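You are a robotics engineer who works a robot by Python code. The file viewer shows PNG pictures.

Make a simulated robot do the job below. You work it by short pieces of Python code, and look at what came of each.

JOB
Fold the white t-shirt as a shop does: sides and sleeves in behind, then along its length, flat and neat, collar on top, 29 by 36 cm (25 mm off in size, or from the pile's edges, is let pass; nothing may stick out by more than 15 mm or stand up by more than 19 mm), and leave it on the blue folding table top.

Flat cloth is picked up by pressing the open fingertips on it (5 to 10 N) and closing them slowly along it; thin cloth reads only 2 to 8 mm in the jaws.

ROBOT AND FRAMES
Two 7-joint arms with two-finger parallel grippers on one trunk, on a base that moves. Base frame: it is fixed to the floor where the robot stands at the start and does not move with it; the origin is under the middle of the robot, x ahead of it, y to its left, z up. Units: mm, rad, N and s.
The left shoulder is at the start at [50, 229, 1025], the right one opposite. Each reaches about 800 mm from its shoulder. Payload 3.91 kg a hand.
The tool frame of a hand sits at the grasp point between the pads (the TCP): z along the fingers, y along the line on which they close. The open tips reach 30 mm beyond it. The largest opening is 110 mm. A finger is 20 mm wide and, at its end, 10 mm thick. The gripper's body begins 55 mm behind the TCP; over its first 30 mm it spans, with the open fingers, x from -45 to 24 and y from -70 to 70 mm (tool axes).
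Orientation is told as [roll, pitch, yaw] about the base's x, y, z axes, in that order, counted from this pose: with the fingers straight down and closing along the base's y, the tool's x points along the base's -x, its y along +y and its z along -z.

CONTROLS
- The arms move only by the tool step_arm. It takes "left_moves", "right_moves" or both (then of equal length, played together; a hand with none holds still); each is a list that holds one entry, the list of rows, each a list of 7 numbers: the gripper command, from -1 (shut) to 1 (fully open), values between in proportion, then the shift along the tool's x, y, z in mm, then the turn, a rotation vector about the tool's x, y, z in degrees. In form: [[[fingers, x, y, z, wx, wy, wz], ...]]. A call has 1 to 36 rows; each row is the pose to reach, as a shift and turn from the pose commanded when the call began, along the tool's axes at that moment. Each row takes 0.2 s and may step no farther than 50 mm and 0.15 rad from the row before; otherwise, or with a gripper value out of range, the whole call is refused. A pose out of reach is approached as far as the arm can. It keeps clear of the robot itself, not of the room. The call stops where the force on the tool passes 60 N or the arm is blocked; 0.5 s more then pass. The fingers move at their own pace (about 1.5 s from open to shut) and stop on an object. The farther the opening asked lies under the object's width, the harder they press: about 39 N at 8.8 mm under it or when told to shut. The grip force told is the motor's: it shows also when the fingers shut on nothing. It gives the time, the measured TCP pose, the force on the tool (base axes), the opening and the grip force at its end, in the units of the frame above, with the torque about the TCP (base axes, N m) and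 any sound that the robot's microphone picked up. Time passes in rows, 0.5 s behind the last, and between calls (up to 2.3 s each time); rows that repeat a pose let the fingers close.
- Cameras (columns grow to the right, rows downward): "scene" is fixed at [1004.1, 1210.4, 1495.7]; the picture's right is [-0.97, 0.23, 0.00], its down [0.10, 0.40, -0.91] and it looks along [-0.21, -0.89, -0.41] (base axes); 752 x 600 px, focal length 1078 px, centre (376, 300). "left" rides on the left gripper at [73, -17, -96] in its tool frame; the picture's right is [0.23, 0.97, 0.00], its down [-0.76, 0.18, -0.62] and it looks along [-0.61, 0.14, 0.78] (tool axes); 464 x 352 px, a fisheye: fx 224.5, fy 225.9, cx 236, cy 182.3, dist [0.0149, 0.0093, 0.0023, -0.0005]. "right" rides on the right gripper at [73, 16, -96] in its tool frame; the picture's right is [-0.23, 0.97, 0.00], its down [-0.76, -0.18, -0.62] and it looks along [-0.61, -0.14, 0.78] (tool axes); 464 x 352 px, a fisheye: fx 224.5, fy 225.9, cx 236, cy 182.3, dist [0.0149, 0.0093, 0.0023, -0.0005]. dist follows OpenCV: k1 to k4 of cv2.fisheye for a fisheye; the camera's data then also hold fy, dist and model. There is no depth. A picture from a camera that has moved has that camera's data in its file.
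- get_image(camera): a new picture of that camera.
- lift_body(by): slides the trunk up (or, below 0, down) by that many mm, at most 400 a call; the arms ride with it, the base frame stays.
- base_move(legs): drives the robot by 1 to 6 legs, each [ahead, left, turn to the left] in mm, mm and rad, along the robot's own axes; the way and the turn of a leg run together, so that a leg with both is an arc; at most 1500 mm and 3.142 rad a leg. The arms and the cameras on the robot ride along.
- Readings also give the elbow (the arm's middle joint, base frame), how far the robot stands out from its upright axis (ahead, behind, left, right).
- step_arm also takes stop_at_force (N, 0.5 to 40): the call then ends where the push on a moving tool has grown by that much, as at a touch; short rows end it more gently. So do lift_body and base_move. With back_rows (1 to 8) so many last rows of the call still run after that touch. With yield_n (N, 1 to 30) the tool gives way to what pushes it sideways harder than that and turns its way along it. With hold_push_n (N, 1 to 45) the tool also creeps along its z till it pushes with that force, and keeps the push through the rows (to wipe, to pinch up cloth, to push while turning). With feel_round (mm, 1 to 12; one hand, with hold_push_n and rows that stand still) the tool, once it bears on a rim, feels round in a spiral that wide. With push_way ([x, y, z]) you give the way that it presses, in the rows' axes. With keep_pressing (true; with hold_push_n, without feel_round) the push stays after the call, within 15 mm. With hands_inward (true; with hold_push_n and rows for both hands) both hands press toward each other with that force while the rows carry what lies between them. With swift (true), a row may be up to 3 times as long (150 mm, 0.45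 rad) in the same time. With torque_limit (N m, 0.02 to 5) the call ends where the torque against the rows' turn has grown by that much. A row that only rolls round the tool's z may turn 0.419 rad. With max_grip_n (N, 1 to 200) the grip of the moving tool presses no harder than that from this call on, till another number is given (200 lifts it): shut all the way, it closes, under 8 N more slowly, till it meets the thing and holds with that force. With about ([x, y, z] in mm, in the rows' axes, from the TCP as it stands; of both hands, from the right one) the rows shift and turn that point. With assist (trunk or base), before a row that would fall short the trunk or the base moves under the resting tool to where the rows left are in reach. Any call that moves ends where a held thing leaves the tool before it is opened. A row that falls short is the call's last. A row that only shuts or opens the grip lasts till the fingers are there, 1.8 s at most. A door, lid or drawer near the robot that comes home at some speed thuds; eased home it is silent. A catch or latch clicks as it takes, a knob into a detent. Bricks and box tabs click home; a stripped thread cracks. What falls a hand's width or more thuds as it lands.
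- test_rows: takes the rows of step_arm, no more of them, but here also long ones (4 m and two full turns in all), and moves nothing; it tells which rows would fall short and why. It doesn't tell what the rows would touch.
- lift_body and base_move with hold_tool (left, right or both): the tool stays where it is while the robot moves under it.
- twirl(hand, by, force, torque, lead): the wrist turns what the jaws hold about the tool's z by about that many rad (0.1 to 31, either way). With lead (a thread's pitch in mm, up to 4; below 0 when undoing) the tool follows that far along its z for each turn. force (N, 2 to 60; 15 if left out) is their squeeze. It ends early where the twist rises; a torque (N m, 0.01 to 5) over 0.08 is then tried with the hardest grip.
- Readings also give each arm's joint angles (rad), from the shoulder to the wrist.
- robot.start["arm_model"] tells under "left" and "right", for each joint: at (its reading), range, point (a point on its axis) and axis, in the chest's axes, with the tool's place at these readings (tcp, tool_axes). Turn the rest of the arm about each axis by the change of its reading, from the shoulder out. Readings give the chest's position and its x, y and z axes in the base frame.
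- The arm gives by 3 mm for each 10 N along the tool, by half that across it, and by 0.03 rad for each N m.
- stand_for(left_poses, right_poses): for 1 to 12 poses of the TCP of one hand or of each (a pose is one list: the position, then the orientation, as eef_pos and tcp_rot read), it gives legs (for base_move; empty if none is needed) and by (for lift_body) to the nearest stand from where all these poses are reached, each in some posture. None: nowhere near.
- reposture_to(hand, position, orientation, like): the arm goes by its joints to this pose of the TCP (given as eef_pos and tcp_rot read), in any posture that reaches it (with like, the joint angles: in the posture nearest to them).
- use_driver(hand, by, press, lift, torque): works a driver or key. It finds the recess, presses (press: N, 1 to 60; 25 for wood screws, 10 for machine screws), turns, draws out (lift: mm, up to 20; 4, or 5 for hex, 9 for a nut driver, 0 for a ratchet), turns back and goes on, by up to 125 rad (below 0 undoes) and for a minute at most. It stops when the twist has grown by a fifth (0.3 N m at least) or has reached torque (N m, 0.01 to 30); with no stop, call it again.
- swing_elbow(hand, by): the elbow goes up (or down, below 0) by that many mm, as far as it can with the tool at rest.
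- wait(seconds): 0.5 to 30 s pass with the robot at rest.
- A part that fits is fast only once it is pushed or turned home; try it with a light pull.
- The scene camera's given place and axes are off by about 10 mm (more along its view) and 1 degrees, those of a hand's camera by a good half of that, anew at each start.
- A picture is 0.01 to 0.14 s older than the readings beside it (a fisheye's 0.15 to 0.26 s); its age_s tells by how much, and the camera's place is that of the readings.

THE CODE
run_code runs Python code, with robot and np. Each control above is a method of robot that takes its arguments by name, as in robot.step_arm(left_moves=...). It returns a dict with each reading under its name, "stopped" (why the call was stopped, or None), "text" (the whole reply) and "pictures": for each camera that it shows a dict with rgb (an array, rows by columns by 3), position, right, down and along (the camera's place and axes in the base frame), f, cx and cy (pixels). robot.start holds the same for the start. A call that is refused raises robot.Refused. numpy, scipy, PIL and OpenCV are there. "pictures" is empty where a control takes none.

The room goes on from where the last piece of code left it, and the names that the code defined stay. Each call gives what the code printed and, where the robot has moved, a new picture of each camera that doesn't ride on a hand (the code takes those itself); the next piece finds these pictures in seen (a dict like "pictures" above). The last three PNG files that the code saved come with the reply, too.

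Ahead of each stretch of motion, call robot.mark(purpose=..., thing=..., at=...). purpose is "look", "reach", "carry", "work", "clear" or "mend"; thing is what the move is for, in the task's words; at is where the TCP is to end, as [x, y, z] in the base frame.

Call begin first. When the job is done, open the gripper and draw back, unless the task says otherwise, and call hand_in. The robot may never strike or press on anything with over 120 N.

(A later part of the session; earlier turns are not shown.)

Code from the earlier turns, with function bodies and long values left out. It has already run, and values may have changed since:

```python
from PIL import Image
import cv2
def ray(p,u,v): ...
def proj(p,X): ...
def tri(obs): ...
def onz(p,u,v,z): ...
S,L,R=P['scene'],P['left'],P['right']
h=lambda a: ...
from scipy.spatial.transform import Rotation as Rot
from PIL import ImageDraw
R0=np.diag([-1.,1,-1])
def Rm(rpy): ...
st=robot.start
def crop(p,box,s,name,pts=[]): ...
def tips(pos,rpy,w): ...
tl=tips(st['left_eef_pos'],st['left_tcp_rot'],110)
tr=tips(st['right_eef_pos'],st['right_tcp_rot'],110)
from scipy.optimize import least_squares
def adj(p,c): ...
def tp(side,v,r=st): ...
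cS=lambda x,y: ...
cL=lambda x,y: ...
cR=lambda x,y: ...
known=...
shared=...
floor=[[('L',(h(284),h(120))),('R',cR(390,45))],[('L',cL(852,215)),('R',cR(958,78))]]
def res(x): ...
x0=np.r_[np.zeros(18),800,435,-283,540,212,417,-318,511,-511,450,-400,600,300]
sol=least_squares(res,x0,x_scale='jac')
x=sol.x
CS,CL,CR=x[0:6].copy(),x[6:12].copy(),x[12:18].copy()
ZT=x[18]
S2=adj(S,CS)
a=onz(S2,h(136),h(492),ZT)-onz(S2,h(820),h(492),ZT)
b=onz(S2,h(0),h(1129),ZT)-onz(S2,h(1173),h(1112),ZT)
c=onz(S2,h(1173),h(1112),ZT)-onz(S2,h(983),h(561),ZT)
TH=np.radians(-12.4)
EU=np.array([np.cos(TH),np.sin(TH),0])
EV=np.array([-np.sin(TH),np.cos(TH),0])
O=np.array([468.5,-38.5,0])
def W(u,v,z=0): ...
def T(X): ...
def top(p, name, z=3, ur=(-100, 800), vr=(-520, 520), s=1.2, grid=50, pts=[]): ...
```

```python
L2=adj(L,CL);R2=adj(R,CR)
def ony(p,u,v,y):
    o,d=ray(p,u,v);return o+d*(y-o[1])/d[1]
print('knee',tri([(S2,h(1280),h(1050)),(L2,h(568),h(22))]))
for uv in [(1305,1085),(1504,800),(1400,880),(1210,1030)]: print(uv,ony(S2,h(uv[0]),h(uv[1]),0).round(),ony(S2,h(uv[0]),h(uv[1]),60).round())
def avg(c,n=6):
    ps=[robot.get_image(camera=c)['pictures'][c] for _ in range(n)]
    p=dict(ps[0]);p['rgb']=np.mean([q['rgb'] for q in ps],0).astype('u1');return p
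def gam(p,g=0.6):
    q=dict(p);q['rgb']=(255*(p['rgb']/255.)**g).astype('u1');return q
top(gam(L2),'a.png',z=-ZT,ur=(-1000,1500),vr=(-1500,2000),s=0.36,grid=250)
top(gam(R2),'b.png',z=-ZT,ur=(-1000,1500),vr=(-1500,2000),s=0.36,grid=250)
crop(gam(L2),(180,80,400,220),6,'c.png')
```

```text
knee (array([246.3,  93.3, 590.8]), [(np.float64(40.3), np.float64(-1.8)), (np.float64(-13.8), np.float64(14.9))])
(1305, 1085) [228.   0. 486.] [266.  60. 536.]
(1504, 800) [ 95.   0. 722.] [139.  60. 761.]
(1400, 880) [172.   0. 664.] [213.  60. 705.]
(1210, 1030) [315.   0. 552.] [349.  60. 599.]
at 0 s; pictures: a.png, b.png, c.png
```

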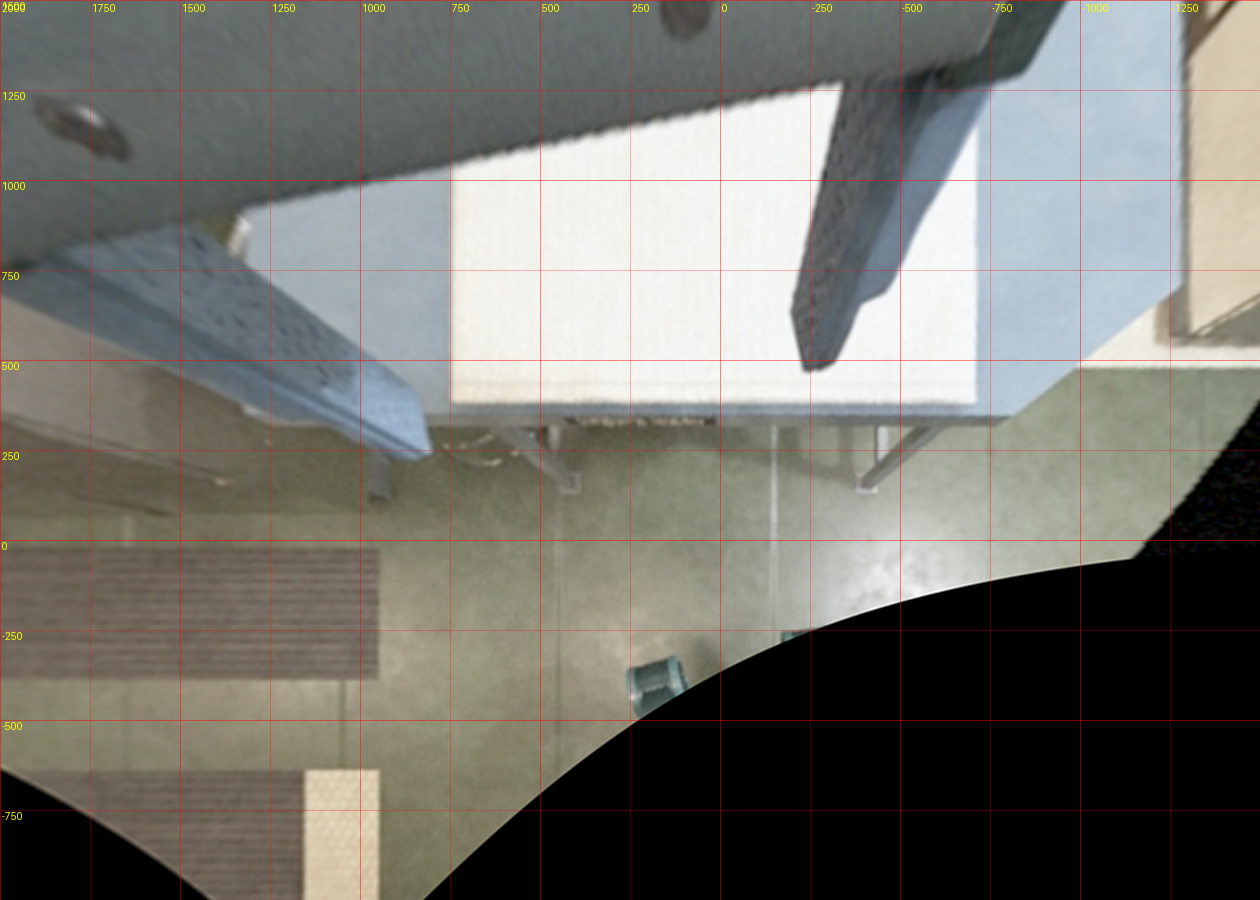

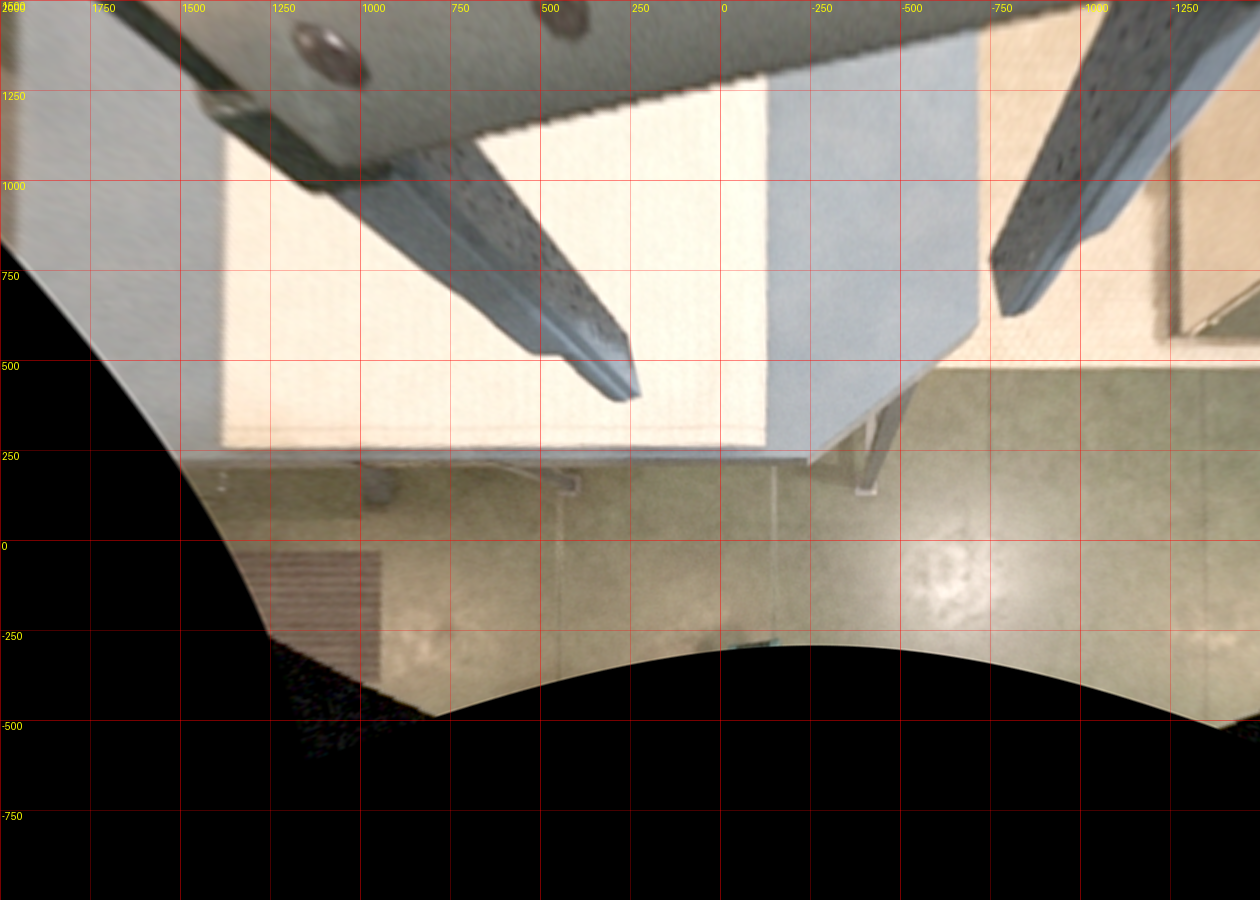

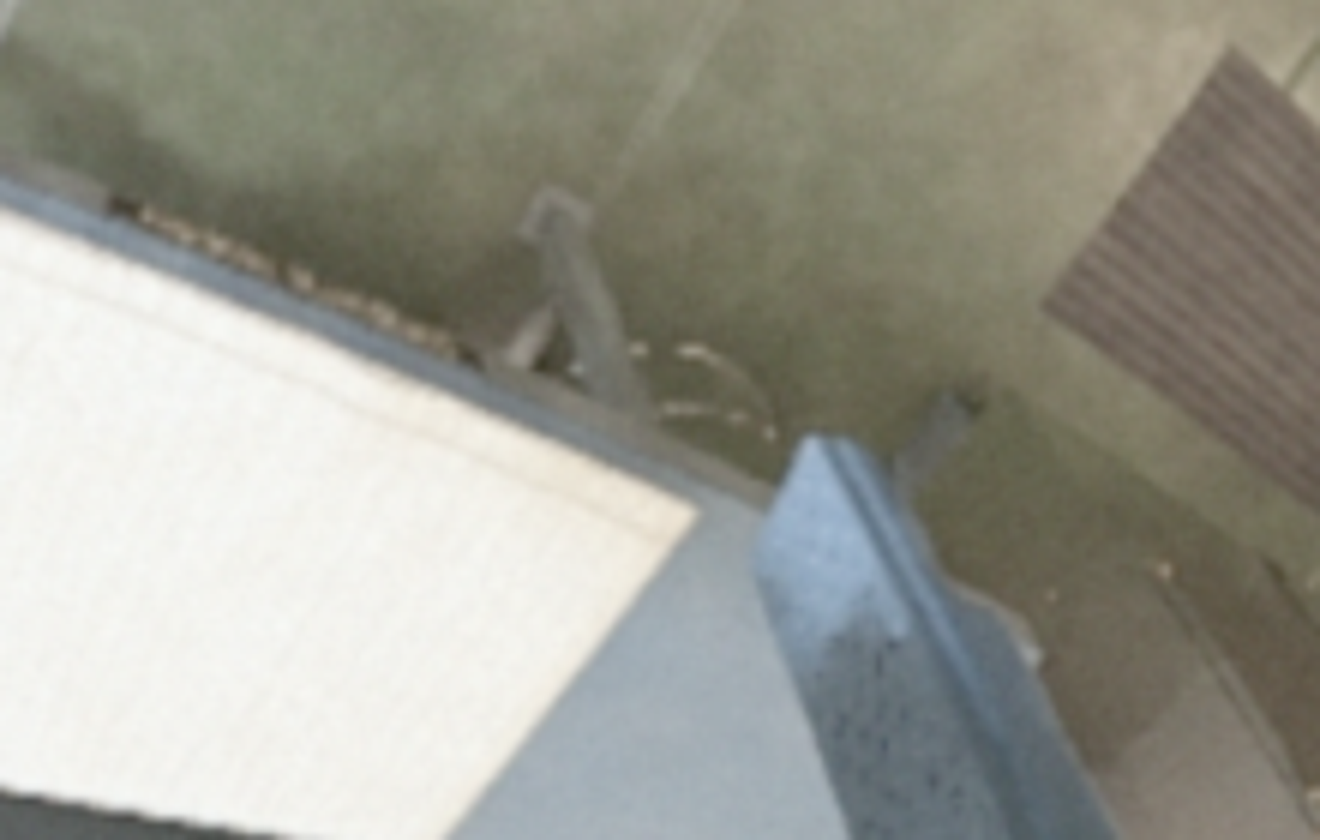

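```python
AM=st['arm_model']
def fk(side,q,full=False):
    m=AM[side];Rr=np.eye(3);t=np.zeros(3);pts=[];axs=[]
    for i in range(7):
        a=np.array(m['axis'][i]);a=a/np.linalg.norm(a);p=np.array(m['point'][i])
        pts.append(Rr@p+t);axs.append(Rr@a)
        Ri=Rot.from_rotvec(a*(q[i]-m['at'][i])).as_matrix()
        t=t+Rr@(p-Ri@p);Rr=Rr@Ri
    pos=Rr@np.array(m['tcp'])+t;Ro=Rr@np.array(m['tool_axes']).T
    return (pos,Ro,pts,axs) if full else (pos,Ro)
def Rz(a): return Rot.from_euler('z',a).as_matrix()
def ik(side,pos,Ro,stance,q0,w=0.3):
    # stance: (x,y,heading,chest z)
    B=Rz(stance[2]);p=B.T@(np.array(pos)-[stance[0],stance[1],stance[3]]);Rr=B.T@Ro
    rg=np.array(AM[side]['range']);lo=rg[:,0]+.05;hi=rg[:,1]-.05
    q0=np.clip(q0,lo+1e-3,hi-1e-3)
    def f(q):
        a,b=fk(side,q);return np.r_[a-p,200*Rot.from_matrix(b@Rr.T).as_rotvec(),w*(q-q0)]
    s=least_squares(f,q0,bounds=(lo,hi),max_nfev=60)
    el=B@fk(side,s.x,True)[2][3]+[stance[0],stance[1],stance[3]]
    return s.x,np.linalg.norm(s.fun[:6]),el
RT=Rz(TH)
def ori(yaw=0,fwd=0,side=0):
    # table axes; yaw: turn of the tool about the vertical (deg); fwd: tips lean toward the tool's -x; side: tips lean toward the tool's +y
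    return RT@Rz(np.radians(yaw))@R0@Rot.from_euler('y',-fwd,degrees=True).as_matrix()@Rot.from_euler('x',-side,degrees=True).as_matrix()
def tcp(u,v,z,Ro): return W(u,v,z)-30*Ro[:,2]
def stance(u,v,hd,z): p=W(u,v);return (p[0],p[1],TH+np.radians(hd),z)
def rpy(Ro): return Rot.from_matrix(Ro@R0.T).as_euler('xyz')
print((RT.T@ori(0,30,0))[:,2],(RT.T@ori(-90,0,45))[:,2],(RT.T@ori(-90,-30,0))[:,2])
s0=(0,0,0,1025)
for nm,ql,qr in [('now',st['left_joint angles'],st['right_joint angles']),('nat',[0.5,0.9,-0.7,1.5,0,1,0],[0.5,0.9,-0.7,1.5,0,1,0]),('nat2',[0.5,0.9,0.7,1.5,0,1,0],[0.5,0.9,0.7,1.5,0,1,0])]:
  print(nm)
  seq=[(s0,(20,225,0,ori(0,30)),(20,-215,0,ori(0,30))),
     ((0,0,0,1283),(40,225,400,ori(0,30)),(40,-215,400,ori(0,30))),
     ((0,0,0,1283),(100,150,720,ori(-30,20,40)),(-100,-250,720,ori(-30,20,20))),
     (stance(-170,450,-30,1283),(570,400,720,ori(-90,15,55)),(130,400,720,ori(-90,15,20))),
     (stance(-170,450,-30,1283),(570,200,500,ori(-90,15,45)),(130,200,500,ori(-90,15,20))),
     (stance(-170,50,-30,1100),(570,0,300,ori(-90,0,35)),(130,0,300,ori(-90,0,0))),
     (stance(-170,-380,-30,1025),(570,-330,40,ori(-90,-30,20)),(130,-330,40,ori(-90,-30,0)))]
  for s,l,r in seq:
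    ql,e1,el=ik('left',tcp(*l),l[3],s,np.array(ql));qr,e2,er=ik('right',tcp(*r),r[3],s,np.array(qr))
    print(ql.round(2),round(e1,1),T(el).round(),'|',qr.round(2),round(e2,1),T(er).round())
```

```text
[ 0.5    0.    -0.866] [ 0.707  0.    -0.707] [-0.     0.5   -0.866]
now
[ 2.05  0.74 -2.23  1.93 -1.84  0.85 -2.06] 0.0 [-296.  412.  306.] | [-0.8   2.27  0.62  2.3  -2.02  1.02 -1.45] 0.0 [-161. -466.  340.]
[ 2.22  0.72 -2.03  1.76 -1.47  1.1  -2.35] 0.0 [-313.  402.  606.] | [-0.56  2.22  0.83  2.14 -1.54  1.23 -1.85] 0.0 [-203. -482.  628.]
[ 2.47  0.05 -1.82  0.87 -1.57  1.63 -2.95] 46.4 [-272.  209.  705.] | [-0.07  2.38  1.14  1.47 -0.87  1.93 -1.76] 0.0 [-300. -466.  701.]
[ 2.71  0.44 -2.52  1.35 -1.77  0.9  -2.95] 86.0 [165. 660. 718.] | [-0.3   2.52  1.57  1.86 -0.8   1.24 -0.81] 184.2 [-256.   45.  716.]
[ 2.23  0.09 -2.46  1.03 -1.57  0.82 -2.95] 52.8 [216. 509. 643.] | [-0.8   2.52  1.57  2.04 -1.25  1.55 -0.72] 32.0 [-161.  -11.  648.]
[ 2.44  0.5  -2.52  1.54 -1.78  0.99 -2.95] 88.2 [223. 248. 484.] | [-0.81  2.52  1.57  2.14 -0.84  1.11 -0.56] 150.6 [-159. -412.  463.]
[ 2.07  0.54 -2.52  1.55 -1.93  1.3  -2.95] 116.0 [ 276. -199.  322.] | [-1.1   2.52  1.25  2.39 -1.1   0.46 -0.53] 171.5 [-119. -866.  320.]
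nat
[ 1.04  0.76 -0.96  1.93  0.92 -1.52  0.73] 0.0 [-305.  414.   98.] | [ 0.87  1.   -0.85  2.3   0.85 -1.74  1.23] 0.0 [-170. -491.  101.]
[ 1.34  0.63 -0.84  1.76  1.1  -1.79  0.66] 0.0 [-252.  392.  420.] | [ 1.36  0.93 -0.85  2.14  1.2  -1.96  1.18] 0.0 [-125. -467.  436.]
[ 2.35 -0.28 -1.37  0.13  1.12 -1.75 -0.36] 5.3 [-243.  114.  673.] | [ 2.92  0.82 -1.77  1.51  2.18 -1.96  1.47] 13.9 [-269. -473.  684.]
[ 2.27  0.1  -1.4   0.08  1.11 -1.41 -1.01] 20.6 [197. 516. 668.] | [ 2.92 -0.28 -1.76  0.72  2.48 -1.96  2.08] 3.1 [-130.  282.  750.]
[ 1.86  0.03 -1.45  0.47  1.06 -1.26 -0.48] 0.0 [240. 466. 557.] | [ 2.74  0.39 -2.02  1.94  2.18 -1.3   2.28] 0.0 [-187.   77.  732.]
[ 1.9   0.59 -1.49  1.07  1.17 -1.59 -0.63] 0.0 [285. 231. 371.] | [ 2.56 -0.07 -1.78  1.5   2.59 -1.46  2.44] 0.0 [ -71. -223.  537.]
[ 1.66  0.59 -1.72  0.99  1.1  -1.7  -0.77] 0.0 [ 298. -207.  229.] | [ 2.16 -0.14 -1.94  1.82  2.47 -0.59  2.49] 0.0 [  12. -678.  371.]
nat2
[ 0.7   0.42 -0.44  1.93  0.58 -1.83  0.41] 0.0 [-298.  331.    1.] | [ 0.58  0.75 -0.47  2.3   0.66 -1.96  0.99] 0.0 [-185. -446.   22.]
[ 1.2   0.48 -0.6   1.76  0.91 -1.96  0.55] 0.0 [-235.  359.  378.] | [ 1.36  0.93 -0.85  2.14  1.2  -1.96  1.18] 0.0 [-125. -467.  436.]
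[ 2.34 -0.28 -1.29  0.13  1.03 -1.75 -0.36] 5.3 [-243.  114.  673.] | [ 2.92  0.82 -1.77  1.51  2.18 -1.96  1.47] 13.9 [-269. -473.  684.]
[ 2.27  0.1  -1.33  0.08  1.04 -1.41 -1.01] 20.6 [197. 516. 668.] | [ 2.92 -0.28 -1.76  0.72  2.48 -1.96  2.08] 3.1 [-130.  282.  750.]
[ 1.85  0.03 -1.38  0.47  0.99 -1.28 -0.49] 0.0 [240. 465. 553.] | [ 2.74  0.39 -2.02  1.94  2.18 -1.3   2.28] 0.0 [-187.   77.  732.]
[ 1.86  0.58 -1.41  1.07  1.12 -1.62 -0.65] 0.0 [288. 229. 363.] | [ 2.56 -0.07 -1.78  1.5   2.59 -1.46  2.44] 0.0 [ -71. -223.  537.]
[ 1.63  0.59 -1.65  0.99  1.04 -1.73 -0.79] 0.0 [ 298. -206.  221.] | [ 2.16 -0.14 -1.94  1.82  2.46 -0.59  2.49] 0.0 [  12. -678.  371.]
at 0 s; pictures: none, as the robot has not moved
```

```python
from scipy.spatial.transform import Slerp
last=st
def pose(side,r=None):
    r=r or last;return np.array(r[side+'_eef_pos'],float),Rm(r[side+'_tcp_rot'])
def tip(side,r=None):
    p,Ro=pose(side,r);return T(p+30*Ro[:,2])
def show(r):
    global last
    last=r
    print('t',r['time_s'],'stopped',r['stopped'],'base',r.get('robot x, y, heading'),'chest',r.get('chest position'))
    for s in('left','right'):
        print(' ',s,'tip',tip(s).round(1),'F',r[s+'_force'],'w',r[s+'_gripper_width'],'g',r[s+'_grasp_force'],'q',np.round(r[s+'_joint angles'],2),'el',T(r[s+'_elbow']).round())
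def cam(c):
    p=robot.get_image(camera=c)['pictures'][c]
    return adj(p,{'scene':CS,'left':CL,'right':CR}[c])
Og=ori(0,30)
pl=tcp(18,218,110,Og);pr=tcp(18,-205,110,Og)
ql,_,_=ik('left',pl,Og,s0,np.array([1.04,0.76,-0.96,1.93,0.92,-1.52,0.73]));qr,_,_=ik('right',pr,Og,s0,np.array([0.87,1.,-0.85,2.3,0.85,-1.74,1.23]))
print(ql,qr)
robot.mark(purpose='reach',thing='white t-shirt, left hem corner',at=tcp(18,218,0,Og).tolist())
show(robot.reposture_to(hand='left',position=pl.tolist(),orientation=rpy(Og).tolist(),like=ql.tolist()))
robot.mark(purpose='reach',thing='white t-shirt, right hem corner',at=tcp(18,-205,0,Og).tolist())
show(robot.reposture_to(hand='right',position=pr.tolist(),orientation=rpy(Og).tolist(),like=qr.tolist()))
L3=cam('left');R3=cam('right');S3=cam('scene');r3=last
crop(L3,(0,0,464,352),3,'a.png',[proj(L3,W(1,254,3))]);crop(R3,(0,0,464,352),3,'b.png',[proj(R3,W(1,-241,3))])
crop(S3,(376,60,752,480),3,'c.png',[proj(S3,tp(s,v,r3)) for s in('left','right') for v in([0,-55,30],[0,65,30])])
```

```text
[ 1.273  0.691 -0.874  1.895  1.092 -1.749  0.739] [ 1.254  0.924 -0.842  2.248  1.155 -1.957  1.263]
t 4.8 stopped None base [-0.5, 1.0, -0.0] chest [-0.1, -0.1, 1025.7]
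  left tip [ 17.9 217.6 110.2] F [-0.2, -0.2, 0.2] w 110.0 g 0.0 q [ 1.3   0.71 -0.92  1.9   1.11 -1.72  0.76] el [-273.  408.  154.]
  right tip [ -47.5 -292.2  271.5] F [-0.3, 0.3, -0.1] w 110.0 g 0.0 q [-0.16  2.32  0.61  1.72 -0.76  1.76 -2.62] el [-271. -478.  423.]
Traceback (most recent call last):
  File "code8", line 24, in <module>
    show(robot.reposture_to(hand='right',position=pr.tolist(),orientation=rpy(Og).tolist(),like=qr.tolist()))
         ~~~~~~~~~~~~~~~~~~^^^^^^^^^^^^^^^^^^^^^^^^^^^^^^^^^^^^^^^^^^^^^^^^^^^^^^^^^^^^^^^^^^^^^^^^^^^^^^^^^
Refused: it found no way there; nothing moved
at 5 s; pictures: scene
```

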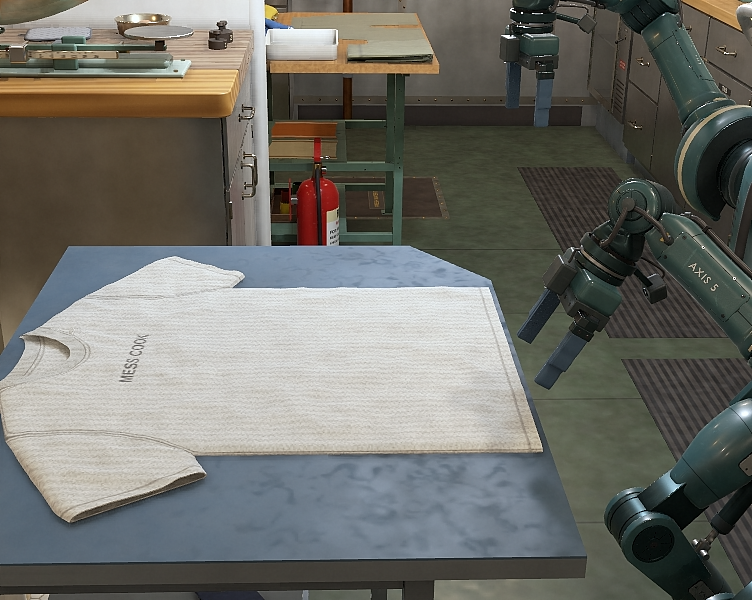

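```python
qr,e,_=ik('right',pr,Og,s0,np.array([1.4,1.1,-1.1,2.25,-1.9,1.7,-1.8]));print(qr,e)
show(robot.reposture_to(hand='right',position=pr.tolist(),orientation=rpy(Og).tolist(),like=qr.tolist()))
L3=cam('left');R3=cam('right');S3=cam('scene');r3=last
crop(L3,(0,0,464,352),3,'a.png',[proj(L3,W(1,254,3))]);crop(R3,(0,0,464,352),3,'b.png',[proj(R3,W(1,-241,3))])
crop(S3,(376,60,752,480),3,'c.png',[proj(S3,tp(s,v,r3)) for s in('left','right') for v in([0,-55,30],[0,65,30])])
```

```text
[ 1.48   1.011 -1.108  2.248 -1.898  1.809 -1.818] 0.00011323359363830608
t 8.5 stopped None base [-0.5, 1.0, -0.0] chest [0.1, 0.0, 1027.4]
  left tip [ 18.  217.4 110. ] F [-0.3, -0.3, -0.1] w 110.0 g 0.0 q [ 1.29  0.71 -0.91  1.9   1.1  -1.72  0.75] el [-274.  408.  153.]
  right tip [  18.3 -205.1  109.9] F [-0.1, -0.5, 0.1] w 110.0 g 0.2 q [ 1.46  1.01 -1.09  2.25 -1.91  1.81 -1.82] el [-137. -484.  199.]
at 8 s; pictures: scene, a.png, b.png, c.png
```

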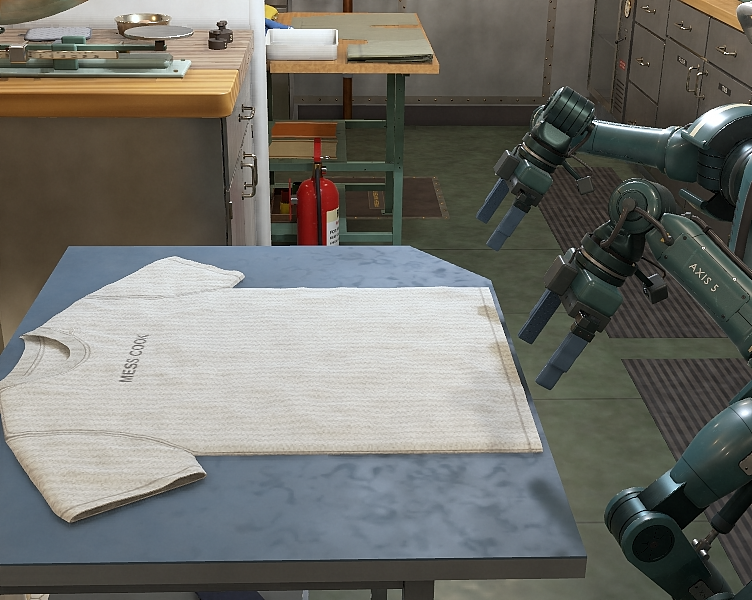

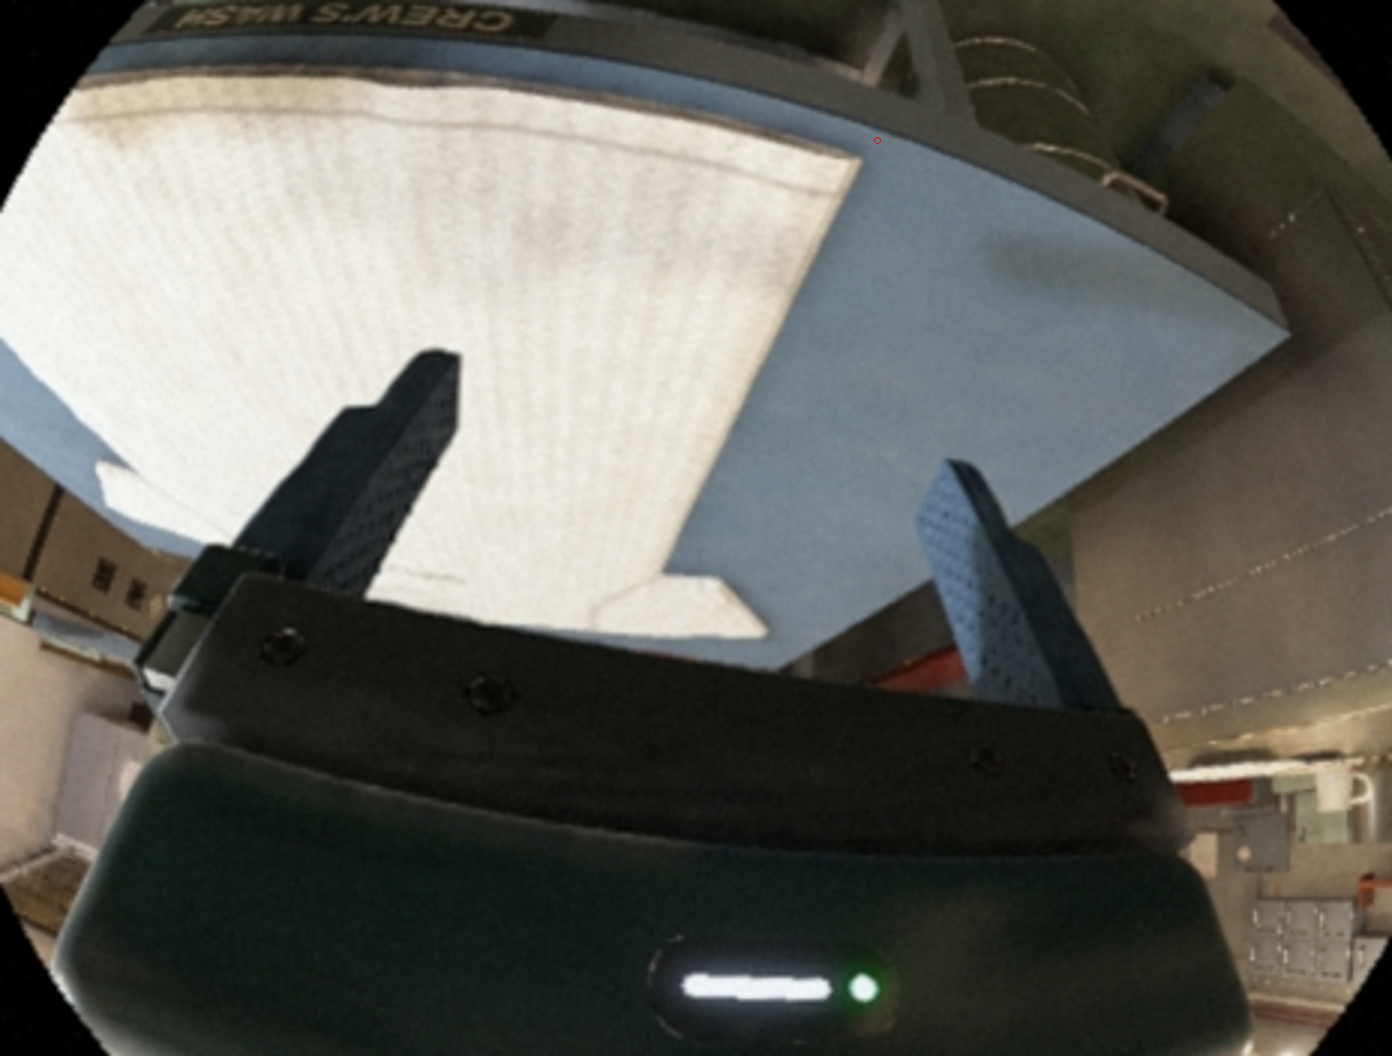

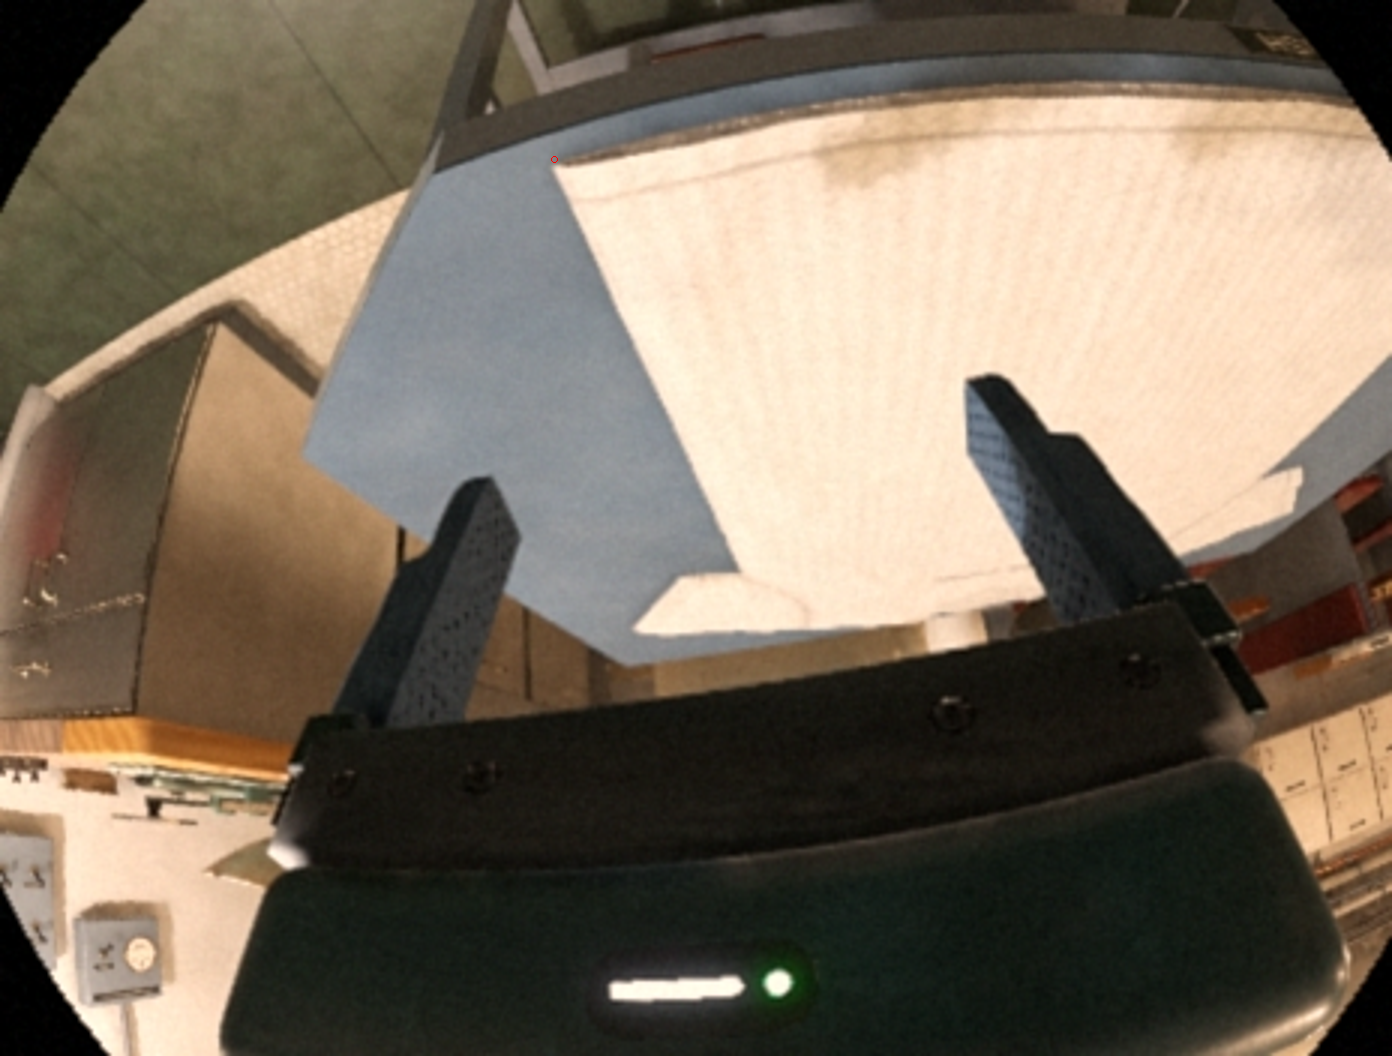

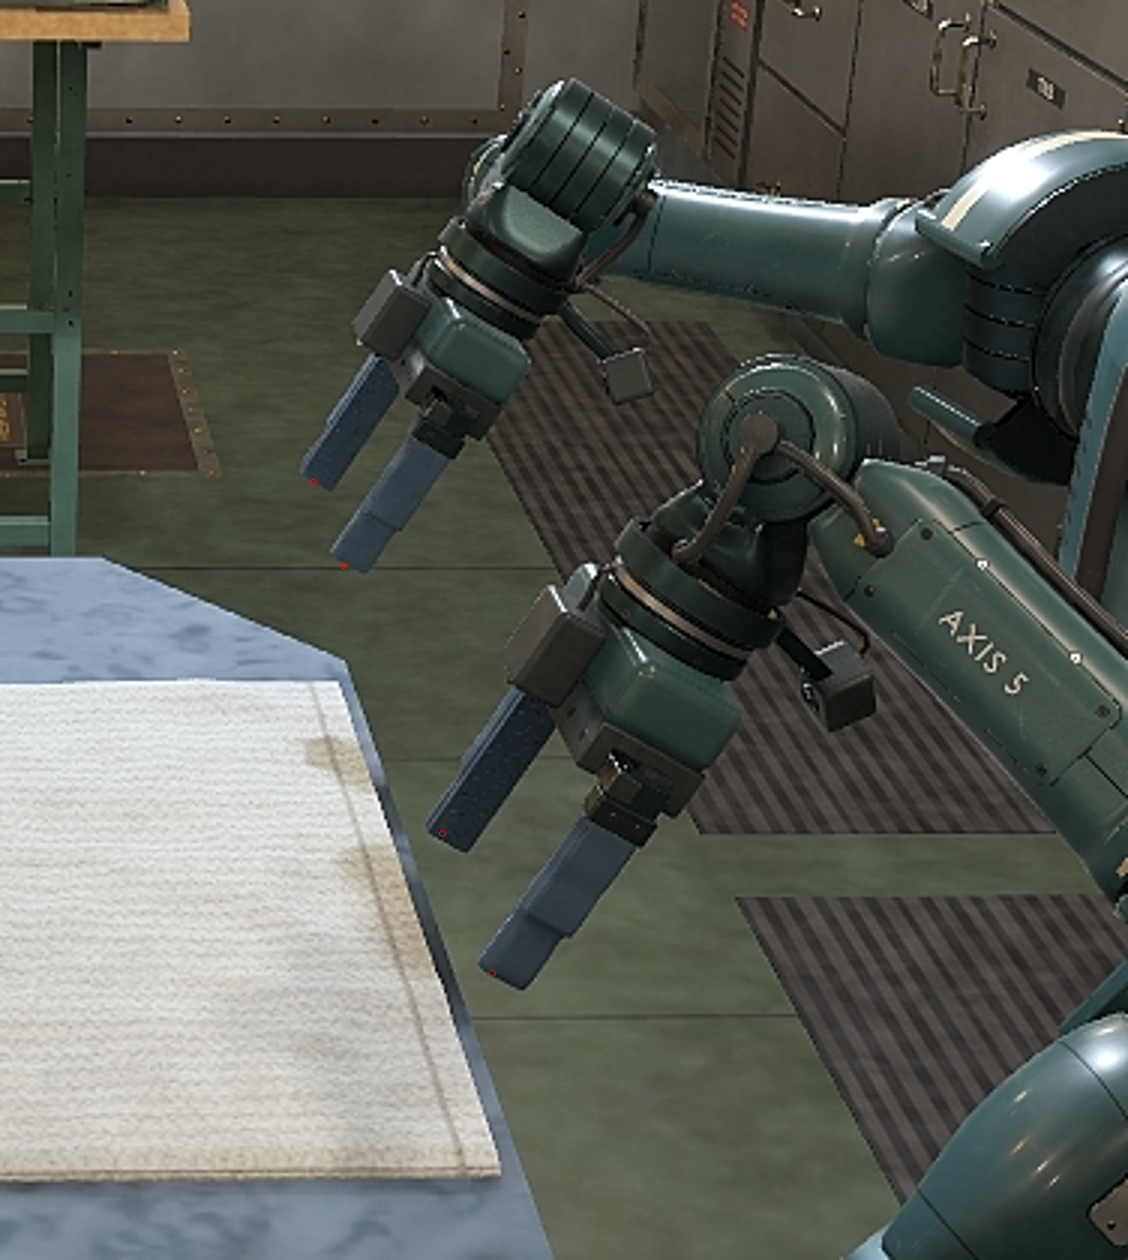

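```python
raw=lambda c:robot.get_image(camera=c)['pictures'][c]
L3r,R3r=raw('left'),raw('right')
t3=lambda x,y:(x/3-.5,y/3-.5)
s3=lambda x,y:(376+x/3-.5,60+y/3-.5)
pts={'hemR':(3,[('S',(h(978),h(574))),('L',cL(119,90)),('R',cR(594,130)),('R3',t3(553,164))]),
'hemL':(3,[('S',(h(1086),h(904))),('L',cL(946,421)),('R',cR(1333,211)),('L3',t3(861,158))]),
'c1':(0,[('S',(h(983),h(561))),('L',cL(76,53)),('R',cR(512,108)),('R3',t3(434,175))]),
'c2':(0,[('S',(h(820),h(492))),('L',(h(54),h(211))),('R',cR(217,347)),('R3',t3(303,455))]),
'c4':(0,[('S',(h(1173),h(1112))),('L3',t3(1291,335))]),
't1':(0,[('S',(h(136),h(492))),('R3',t3(625,667))]),
'slL':(4,[('S',(h(138),h(1045))),('L3',t3(768,632))]),
'pitL':(4,[('S',(h(390),h(910))),('L3',t3(662,574))]),
'pitR':(4,[('S',(h(467),h(574))),('R3',t3(741,573))])}
names=list(pts)
kn=[('S',0,tp('right',[0,-55,30]),cS(199,408)),('S',0,tp('right',[0,65,30]),cS(372,519)),
('S',1,tp('left',[0,-55,30]),cS(795,655)),('S',1,tp('left',[0,65,30]),cS(1055,808)),
('S',2,tp('right',[0,-55,30],r3),s3(316,482)),('S',2,tp('right',[0,65,30],r3),s3(349,565)),
('S',3,tp('left',[0,-55,30],r3),s3(449,843)),('S',3,tp('left',[0,65,30],r3),s3(502,981))]
def sh(p,d): q=dict(p);q['position']=p['position']+d;return q
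def res(x):
    D=x[19:31].reshape(4,3)
    C={'S':adj(S,x[0:6]),'L':sh(adj(L,x[6:12]),D[1]),'R':sh(adj(R,x[12:18]),D[0]),'L3':sh(adj(L3r,x[6:12]),D[3]),'R3':sh(adj(R3r,x[12:18]),D[2])}
    r=list(x[0:3]/[8,8,15])+list(x[3:6]/0.017)+list(x[6:9]/4)+list(x[9:12]/0.01)+list(x[12:15]/4)+list(x[15:18]/0.01)+list(x[19:31]/2.2)
    for c,i,X,uv in kn: r+=list((np.array(proj(C[c],X+D[i]))-uv)/0.8)
    for c,X,uv,s in known[4:]: r+=list((np.array(proj(C[c],X+D[1 if c=='L' else 0]))-uv)/1.2)
    for i,n in enumerate(names):
        X=[x[31+2*i],x[32+2*i],x[18]+pts[n][0]]
        for c,uv in pts[n][1]: r+=list((np.array(proj(C[c],X))-uv)/0.8)
    return np.array(r)
x0=np.r_[CS,CL,CR,ZT,np.zeros(12),np.concatenate([onz(S2,*pts[n][1][0][1],ZT)[:2] for n in names])]
sol=least_squares(res,x0,x_scale='jac');x=sol.x
print(x[:19]);print(x[19:31].reshape(4,3));print(sol.fun.round(1))
for i,n in enumerate(names): print(n,T([x[31+2*i],x[32+2*i],x[18]]).round(1))
CS,CL,CR=x[0:6].copy(),x[6:12].copy(),x[12:18].copy()
print('hemL by hand cam',T(onz(adj(L3r,CL),*t3(861,158),x[18]+3-x[30])),'hemR',T(onz(adj(R3r,CR),*t3(553,164),x[18]+3-x[27])))
```

```text
[  5.529  -7.012  -5.954   0.008   0.02    0.002   0.534   3.319  -2.272  -0.006   0.004  -0.009  -3.655  -2.452  -6.044  -0.012  -0.002   0.006
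 820.046]
[[-1.808 -1.079 -0.94 ]
 [ 2.712 -0.918 -0.874]
 [ 0.082  1.584  2.84 ]
 [-0.555  0.414 -1.562]]
[ 0.7 -0.9 -0.4  0.5  1.2  0.1  0.1  0.8 -0.6 -0.6  0.4 -0.9 -0.9 -0.6 -1.5 -1.2 -0.2  0.6 -0.8 -0.5 -0.4  1.2 -0.4 -0.4  0.   0.7  1.3 -0.3  0.2
 -0.7  0.1 -0.2  0.9  0.6 -0.2 -0.7  0.1  0.1  0.1 -0.3 -0.5 -0.2  0.6 -0.4  0.4  0.8  0.6 -0.6 -0.8  1.  -0.3 -0.4 -0.   0.5 -0.7  0.4  0.5  0.4
 -0.1 -0.4 -0.3 -0.3  0.1 -0.6 -0.4  0.5  0.   0.7  0.4 -0.3 -0.4 -0.5 -1.3  0.7  0.4 -0.6  0.2 -0.6 -0.1  0.2  0.2 -0.5 -0.6 -1.5  0.9  1.5 -0.4
  0.2  0.3 -0.5  0.1  0.1  0.1  0.9 -0.1 -0.4  0.7 -0.2  0.   0.2 -0.2 -0.   0.2  0.7 -0.3  0.9]
hemR [   3.7 -241.1    2.1]
hemL [  5.  251.4   2.1]
c1 [  -5.8 -277.8    2.1]
c2 [ 116.6 -434.6    2.1]
c4 [ -4.  446.9   2.1]
t1 [ 716.6 -449.2    2.1]
slL [533.6 377.5   2.1]
pitL [415.4 248.9   2.1]
pitR [ 410.8 -248.1    2.1]
hemL by hand cam [  5.969 250.918   6.621] hemR [   4.284 -242.49     2.219]
at 8 s; pictures: none, as the robot has not moved
```

```python
ZT=820.0
GR={'left':110.,'right':110.}
def gcmd(w): return float(np.clip(w/55-1,-1,1))
def mkrows(side,traj):
    p0,Ra=pose(side);rows=[]
    for (u,v,z),Ro,w in traj:
        d=Ra.T@(tcp(u,v,z,Ro)-p0);rv=Rot.from_matrix(Ra.T@Ro).as_rotvec(degrees=True)
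        rows.append([gcmd(w)]+d.round(2).tolist()+rv.round(3).tolist())
    return [rows]
def ease(n):
    t=np.arange(1,n+1)/n;return 0.6*(0.5-0.5*np.cos(np.pi*t))+0.4*t
from scipy.interpolate import PchipInterpolator
def path(side,wps,n,ts=None,lin=False):
    # wps: list of (tip uvz, R, width); smooth curve from the present pose
    _,Ra=pose(side);P_=[tip(side)]+[np.array(w[0],float) for w in wps];Rs=[Ra]+[w[1] for w in wps];ws=[GR[side]]+[w[2] for w in wps]
    if ts is None:
        d=np.r_[0,np.cumsum([np.linalg.norm(P_[i+1]-P_[i])+150*Rot.from_matrix(Rs[i].T@Rs[i+1]).magnitude()+1e-3 for i in range(len(wps))])];ts=d/d[-1]
    else: ts=np.r_[0,ts]
    t=np.clip(np.arange(1,n+1)/n if lin else ease(n),0,1);f=PchipInterpolator(ts,np.array(P_));sl=Slerp(ts,Rot.from_matrix(np.array(Rs)))
    return [(f(s),sl(s).as_matrix(),float(np.interp(s,ts,ws))) for s in t]
def run(l=None,r=None,test=False,**kw):
    a={}
    if l: a['left_moves']=mkrows('left',l)
    if r: a['right_moves']=mkrows('right',r)
    if test:
        o=robot.test_rows(**a);print(o['text']);return o
    o=robot.step_arm(**a,**kw)
    if l: GR['left']=l[-1][2]
    if r: GR['right']=r[-1][2]
    show(o)
    extra=[x for x in o['text'].split('\n') if not x.startswith(('left_','right_','time_s','chest','robot x','trunk','stands'))]
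    if extra: print(extra)
    return o
def pics(*cs,s=2):
    out=[]
    for c in cs:
        p=cam(c);out.append(p);crop(p,(0,0,p['rgb'].shape[1],p['rgb'].shape[0]),s,c+'.png')
    return out
robot.mark(purpose='reach',thing='white t-shirt, hem corners',at=tcp(30,218,8,Og).tolist())
run(path('left',[((30,218,17),Og,56)],6),path('right',[((30,-209,17),Og,56)],6))
_=pics('left','right')
```

```text
t 10.2 stopped None base [-0.5, 1.0, -0.0] chest [0.1, 0.1, 1027.3]
  left tip [ 29.7 218.1  16.6] F [-0.1, -0.1, 0.4] w 56.0 g 0.1 q [ 1.11  0.73 -0.98  1.89  0.95 -1.54  0.74] el [-291.  408.  109.]
  right tip [  29.4 -208.5   17.4] F [-0.5, -0.3, -0.1] w 56.0 g 0.0 q [ 1.26  1.06 -1.22  2.26 -2.15  1.61 -1.8 ] el [-154. -497.  162.]
["left joints allow a turn about the tool's z of: [3.84, -2.967]", "right joints allow a turn about the tool's z of: [5.061, -1.222]"]
at 10 s; pictures: scene, left.png, right.png
```

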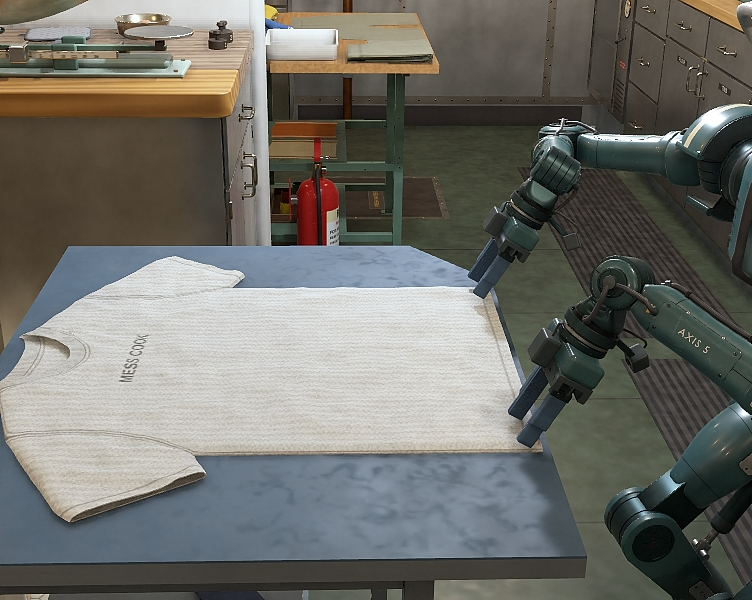

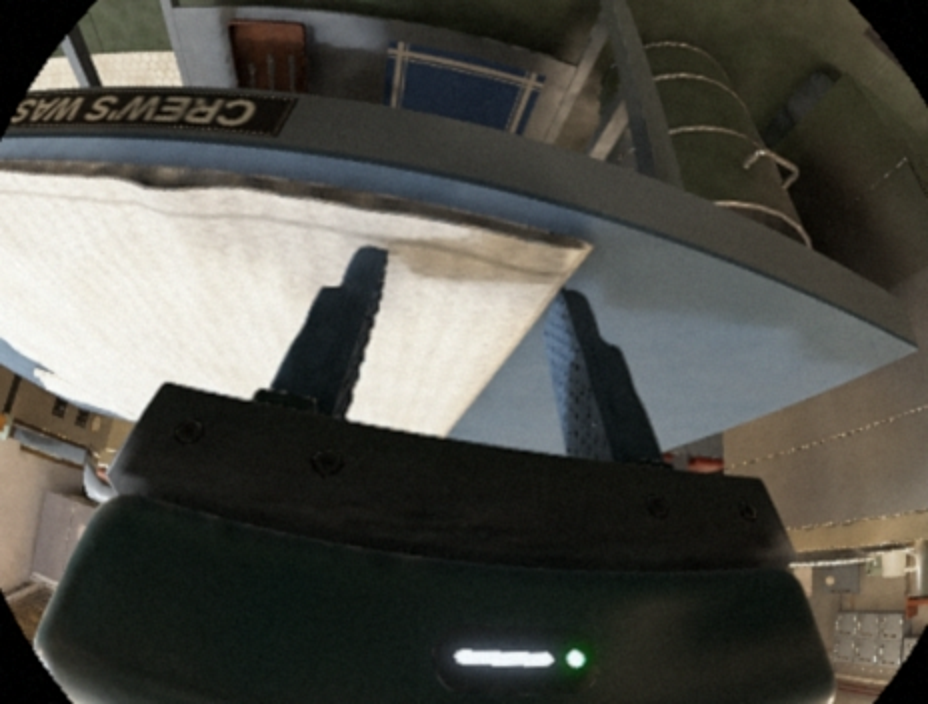

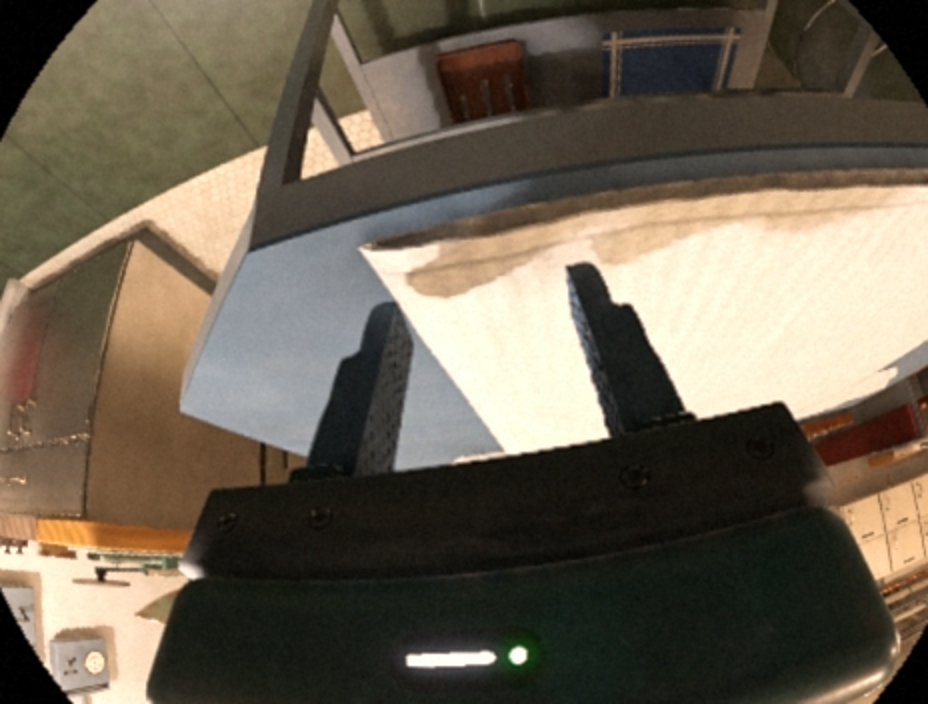

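```python
Lc,Rc=_
print(T(onz(Lc,h(594),h(245),ZT+3)),T(onz(Lc,h(446),h(435),ZT+3)),T(onz(Rc,h(359),h(248),ZT+3)),T(onz(Rc,h(505),h(452),ZT+3)))
def pinch_traj(side,shift,pre=(0,0,0),nstill=8,nclose=10):
    p=tip(side);_,Ro=pose(side);w0=GR[side];pre=np.array(pre,float);shift=np.array(shift,float)
    tr=[(p+pre,Ro,w0)]*nstill
    for w in np.linspace(w0,13,nclose+1)[1:]: tr.append((p+pre+shift*(w0-w)/w0,Ro,w))
    tr+= [(p+pre+shift*0.9,Ro,0)]+[(p+pre+shift*0.92,Ro,0)]*4
    return tr
down=(Og.T@np.array([0,0,-1.])).round(4).tolist()
robot.mark(purpose='work',thing='white t-shirt, pinch the hem corners',at=tcp(30,190,8,Og).tolist())
o=run(pinch_traj('left',(0,-26,0),(0,-3,-2)),pinch_traj('right',(0,26,0),(0,3,-2)),hold_push_n=7,push_way=down)
_=pics('left','right')
```

```text
[  6.843 252.85    3.   ] [306.451 250.905   3.   ] [   0.653 -241.044    3.   ] [ 390.244 -247.95     3.   ]
t 14.9 stopped None base [-0.5, 1.0, -0.0] chest [-0.8, 0.2, 1027.6]
  left tip [ 29.3 191.7  10.2] F [0.3, 1.1, 6.5] w 5.0 g 6.0 q [ 1.1   0.66 -1.01  1.9   0.9  -1.57  0.8 ] el [-278.  395.  103.]
  right tip [  30.  -182.1    5. ] F [-0.3, -1.2, 7.4] w 5.3 g 6.6 q [ 1.24  0.96 -1.25  2.24 -2.22  1.65 -1.74] el [-136. -474.  151.]
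["left joints allow a turn about the tool's z of: [4.014, -3.316]", "right joints allow a turn about the tool's z of: [5.061, -1.396]"]
at 15 s; pictures: scene, left.png, right.png
```

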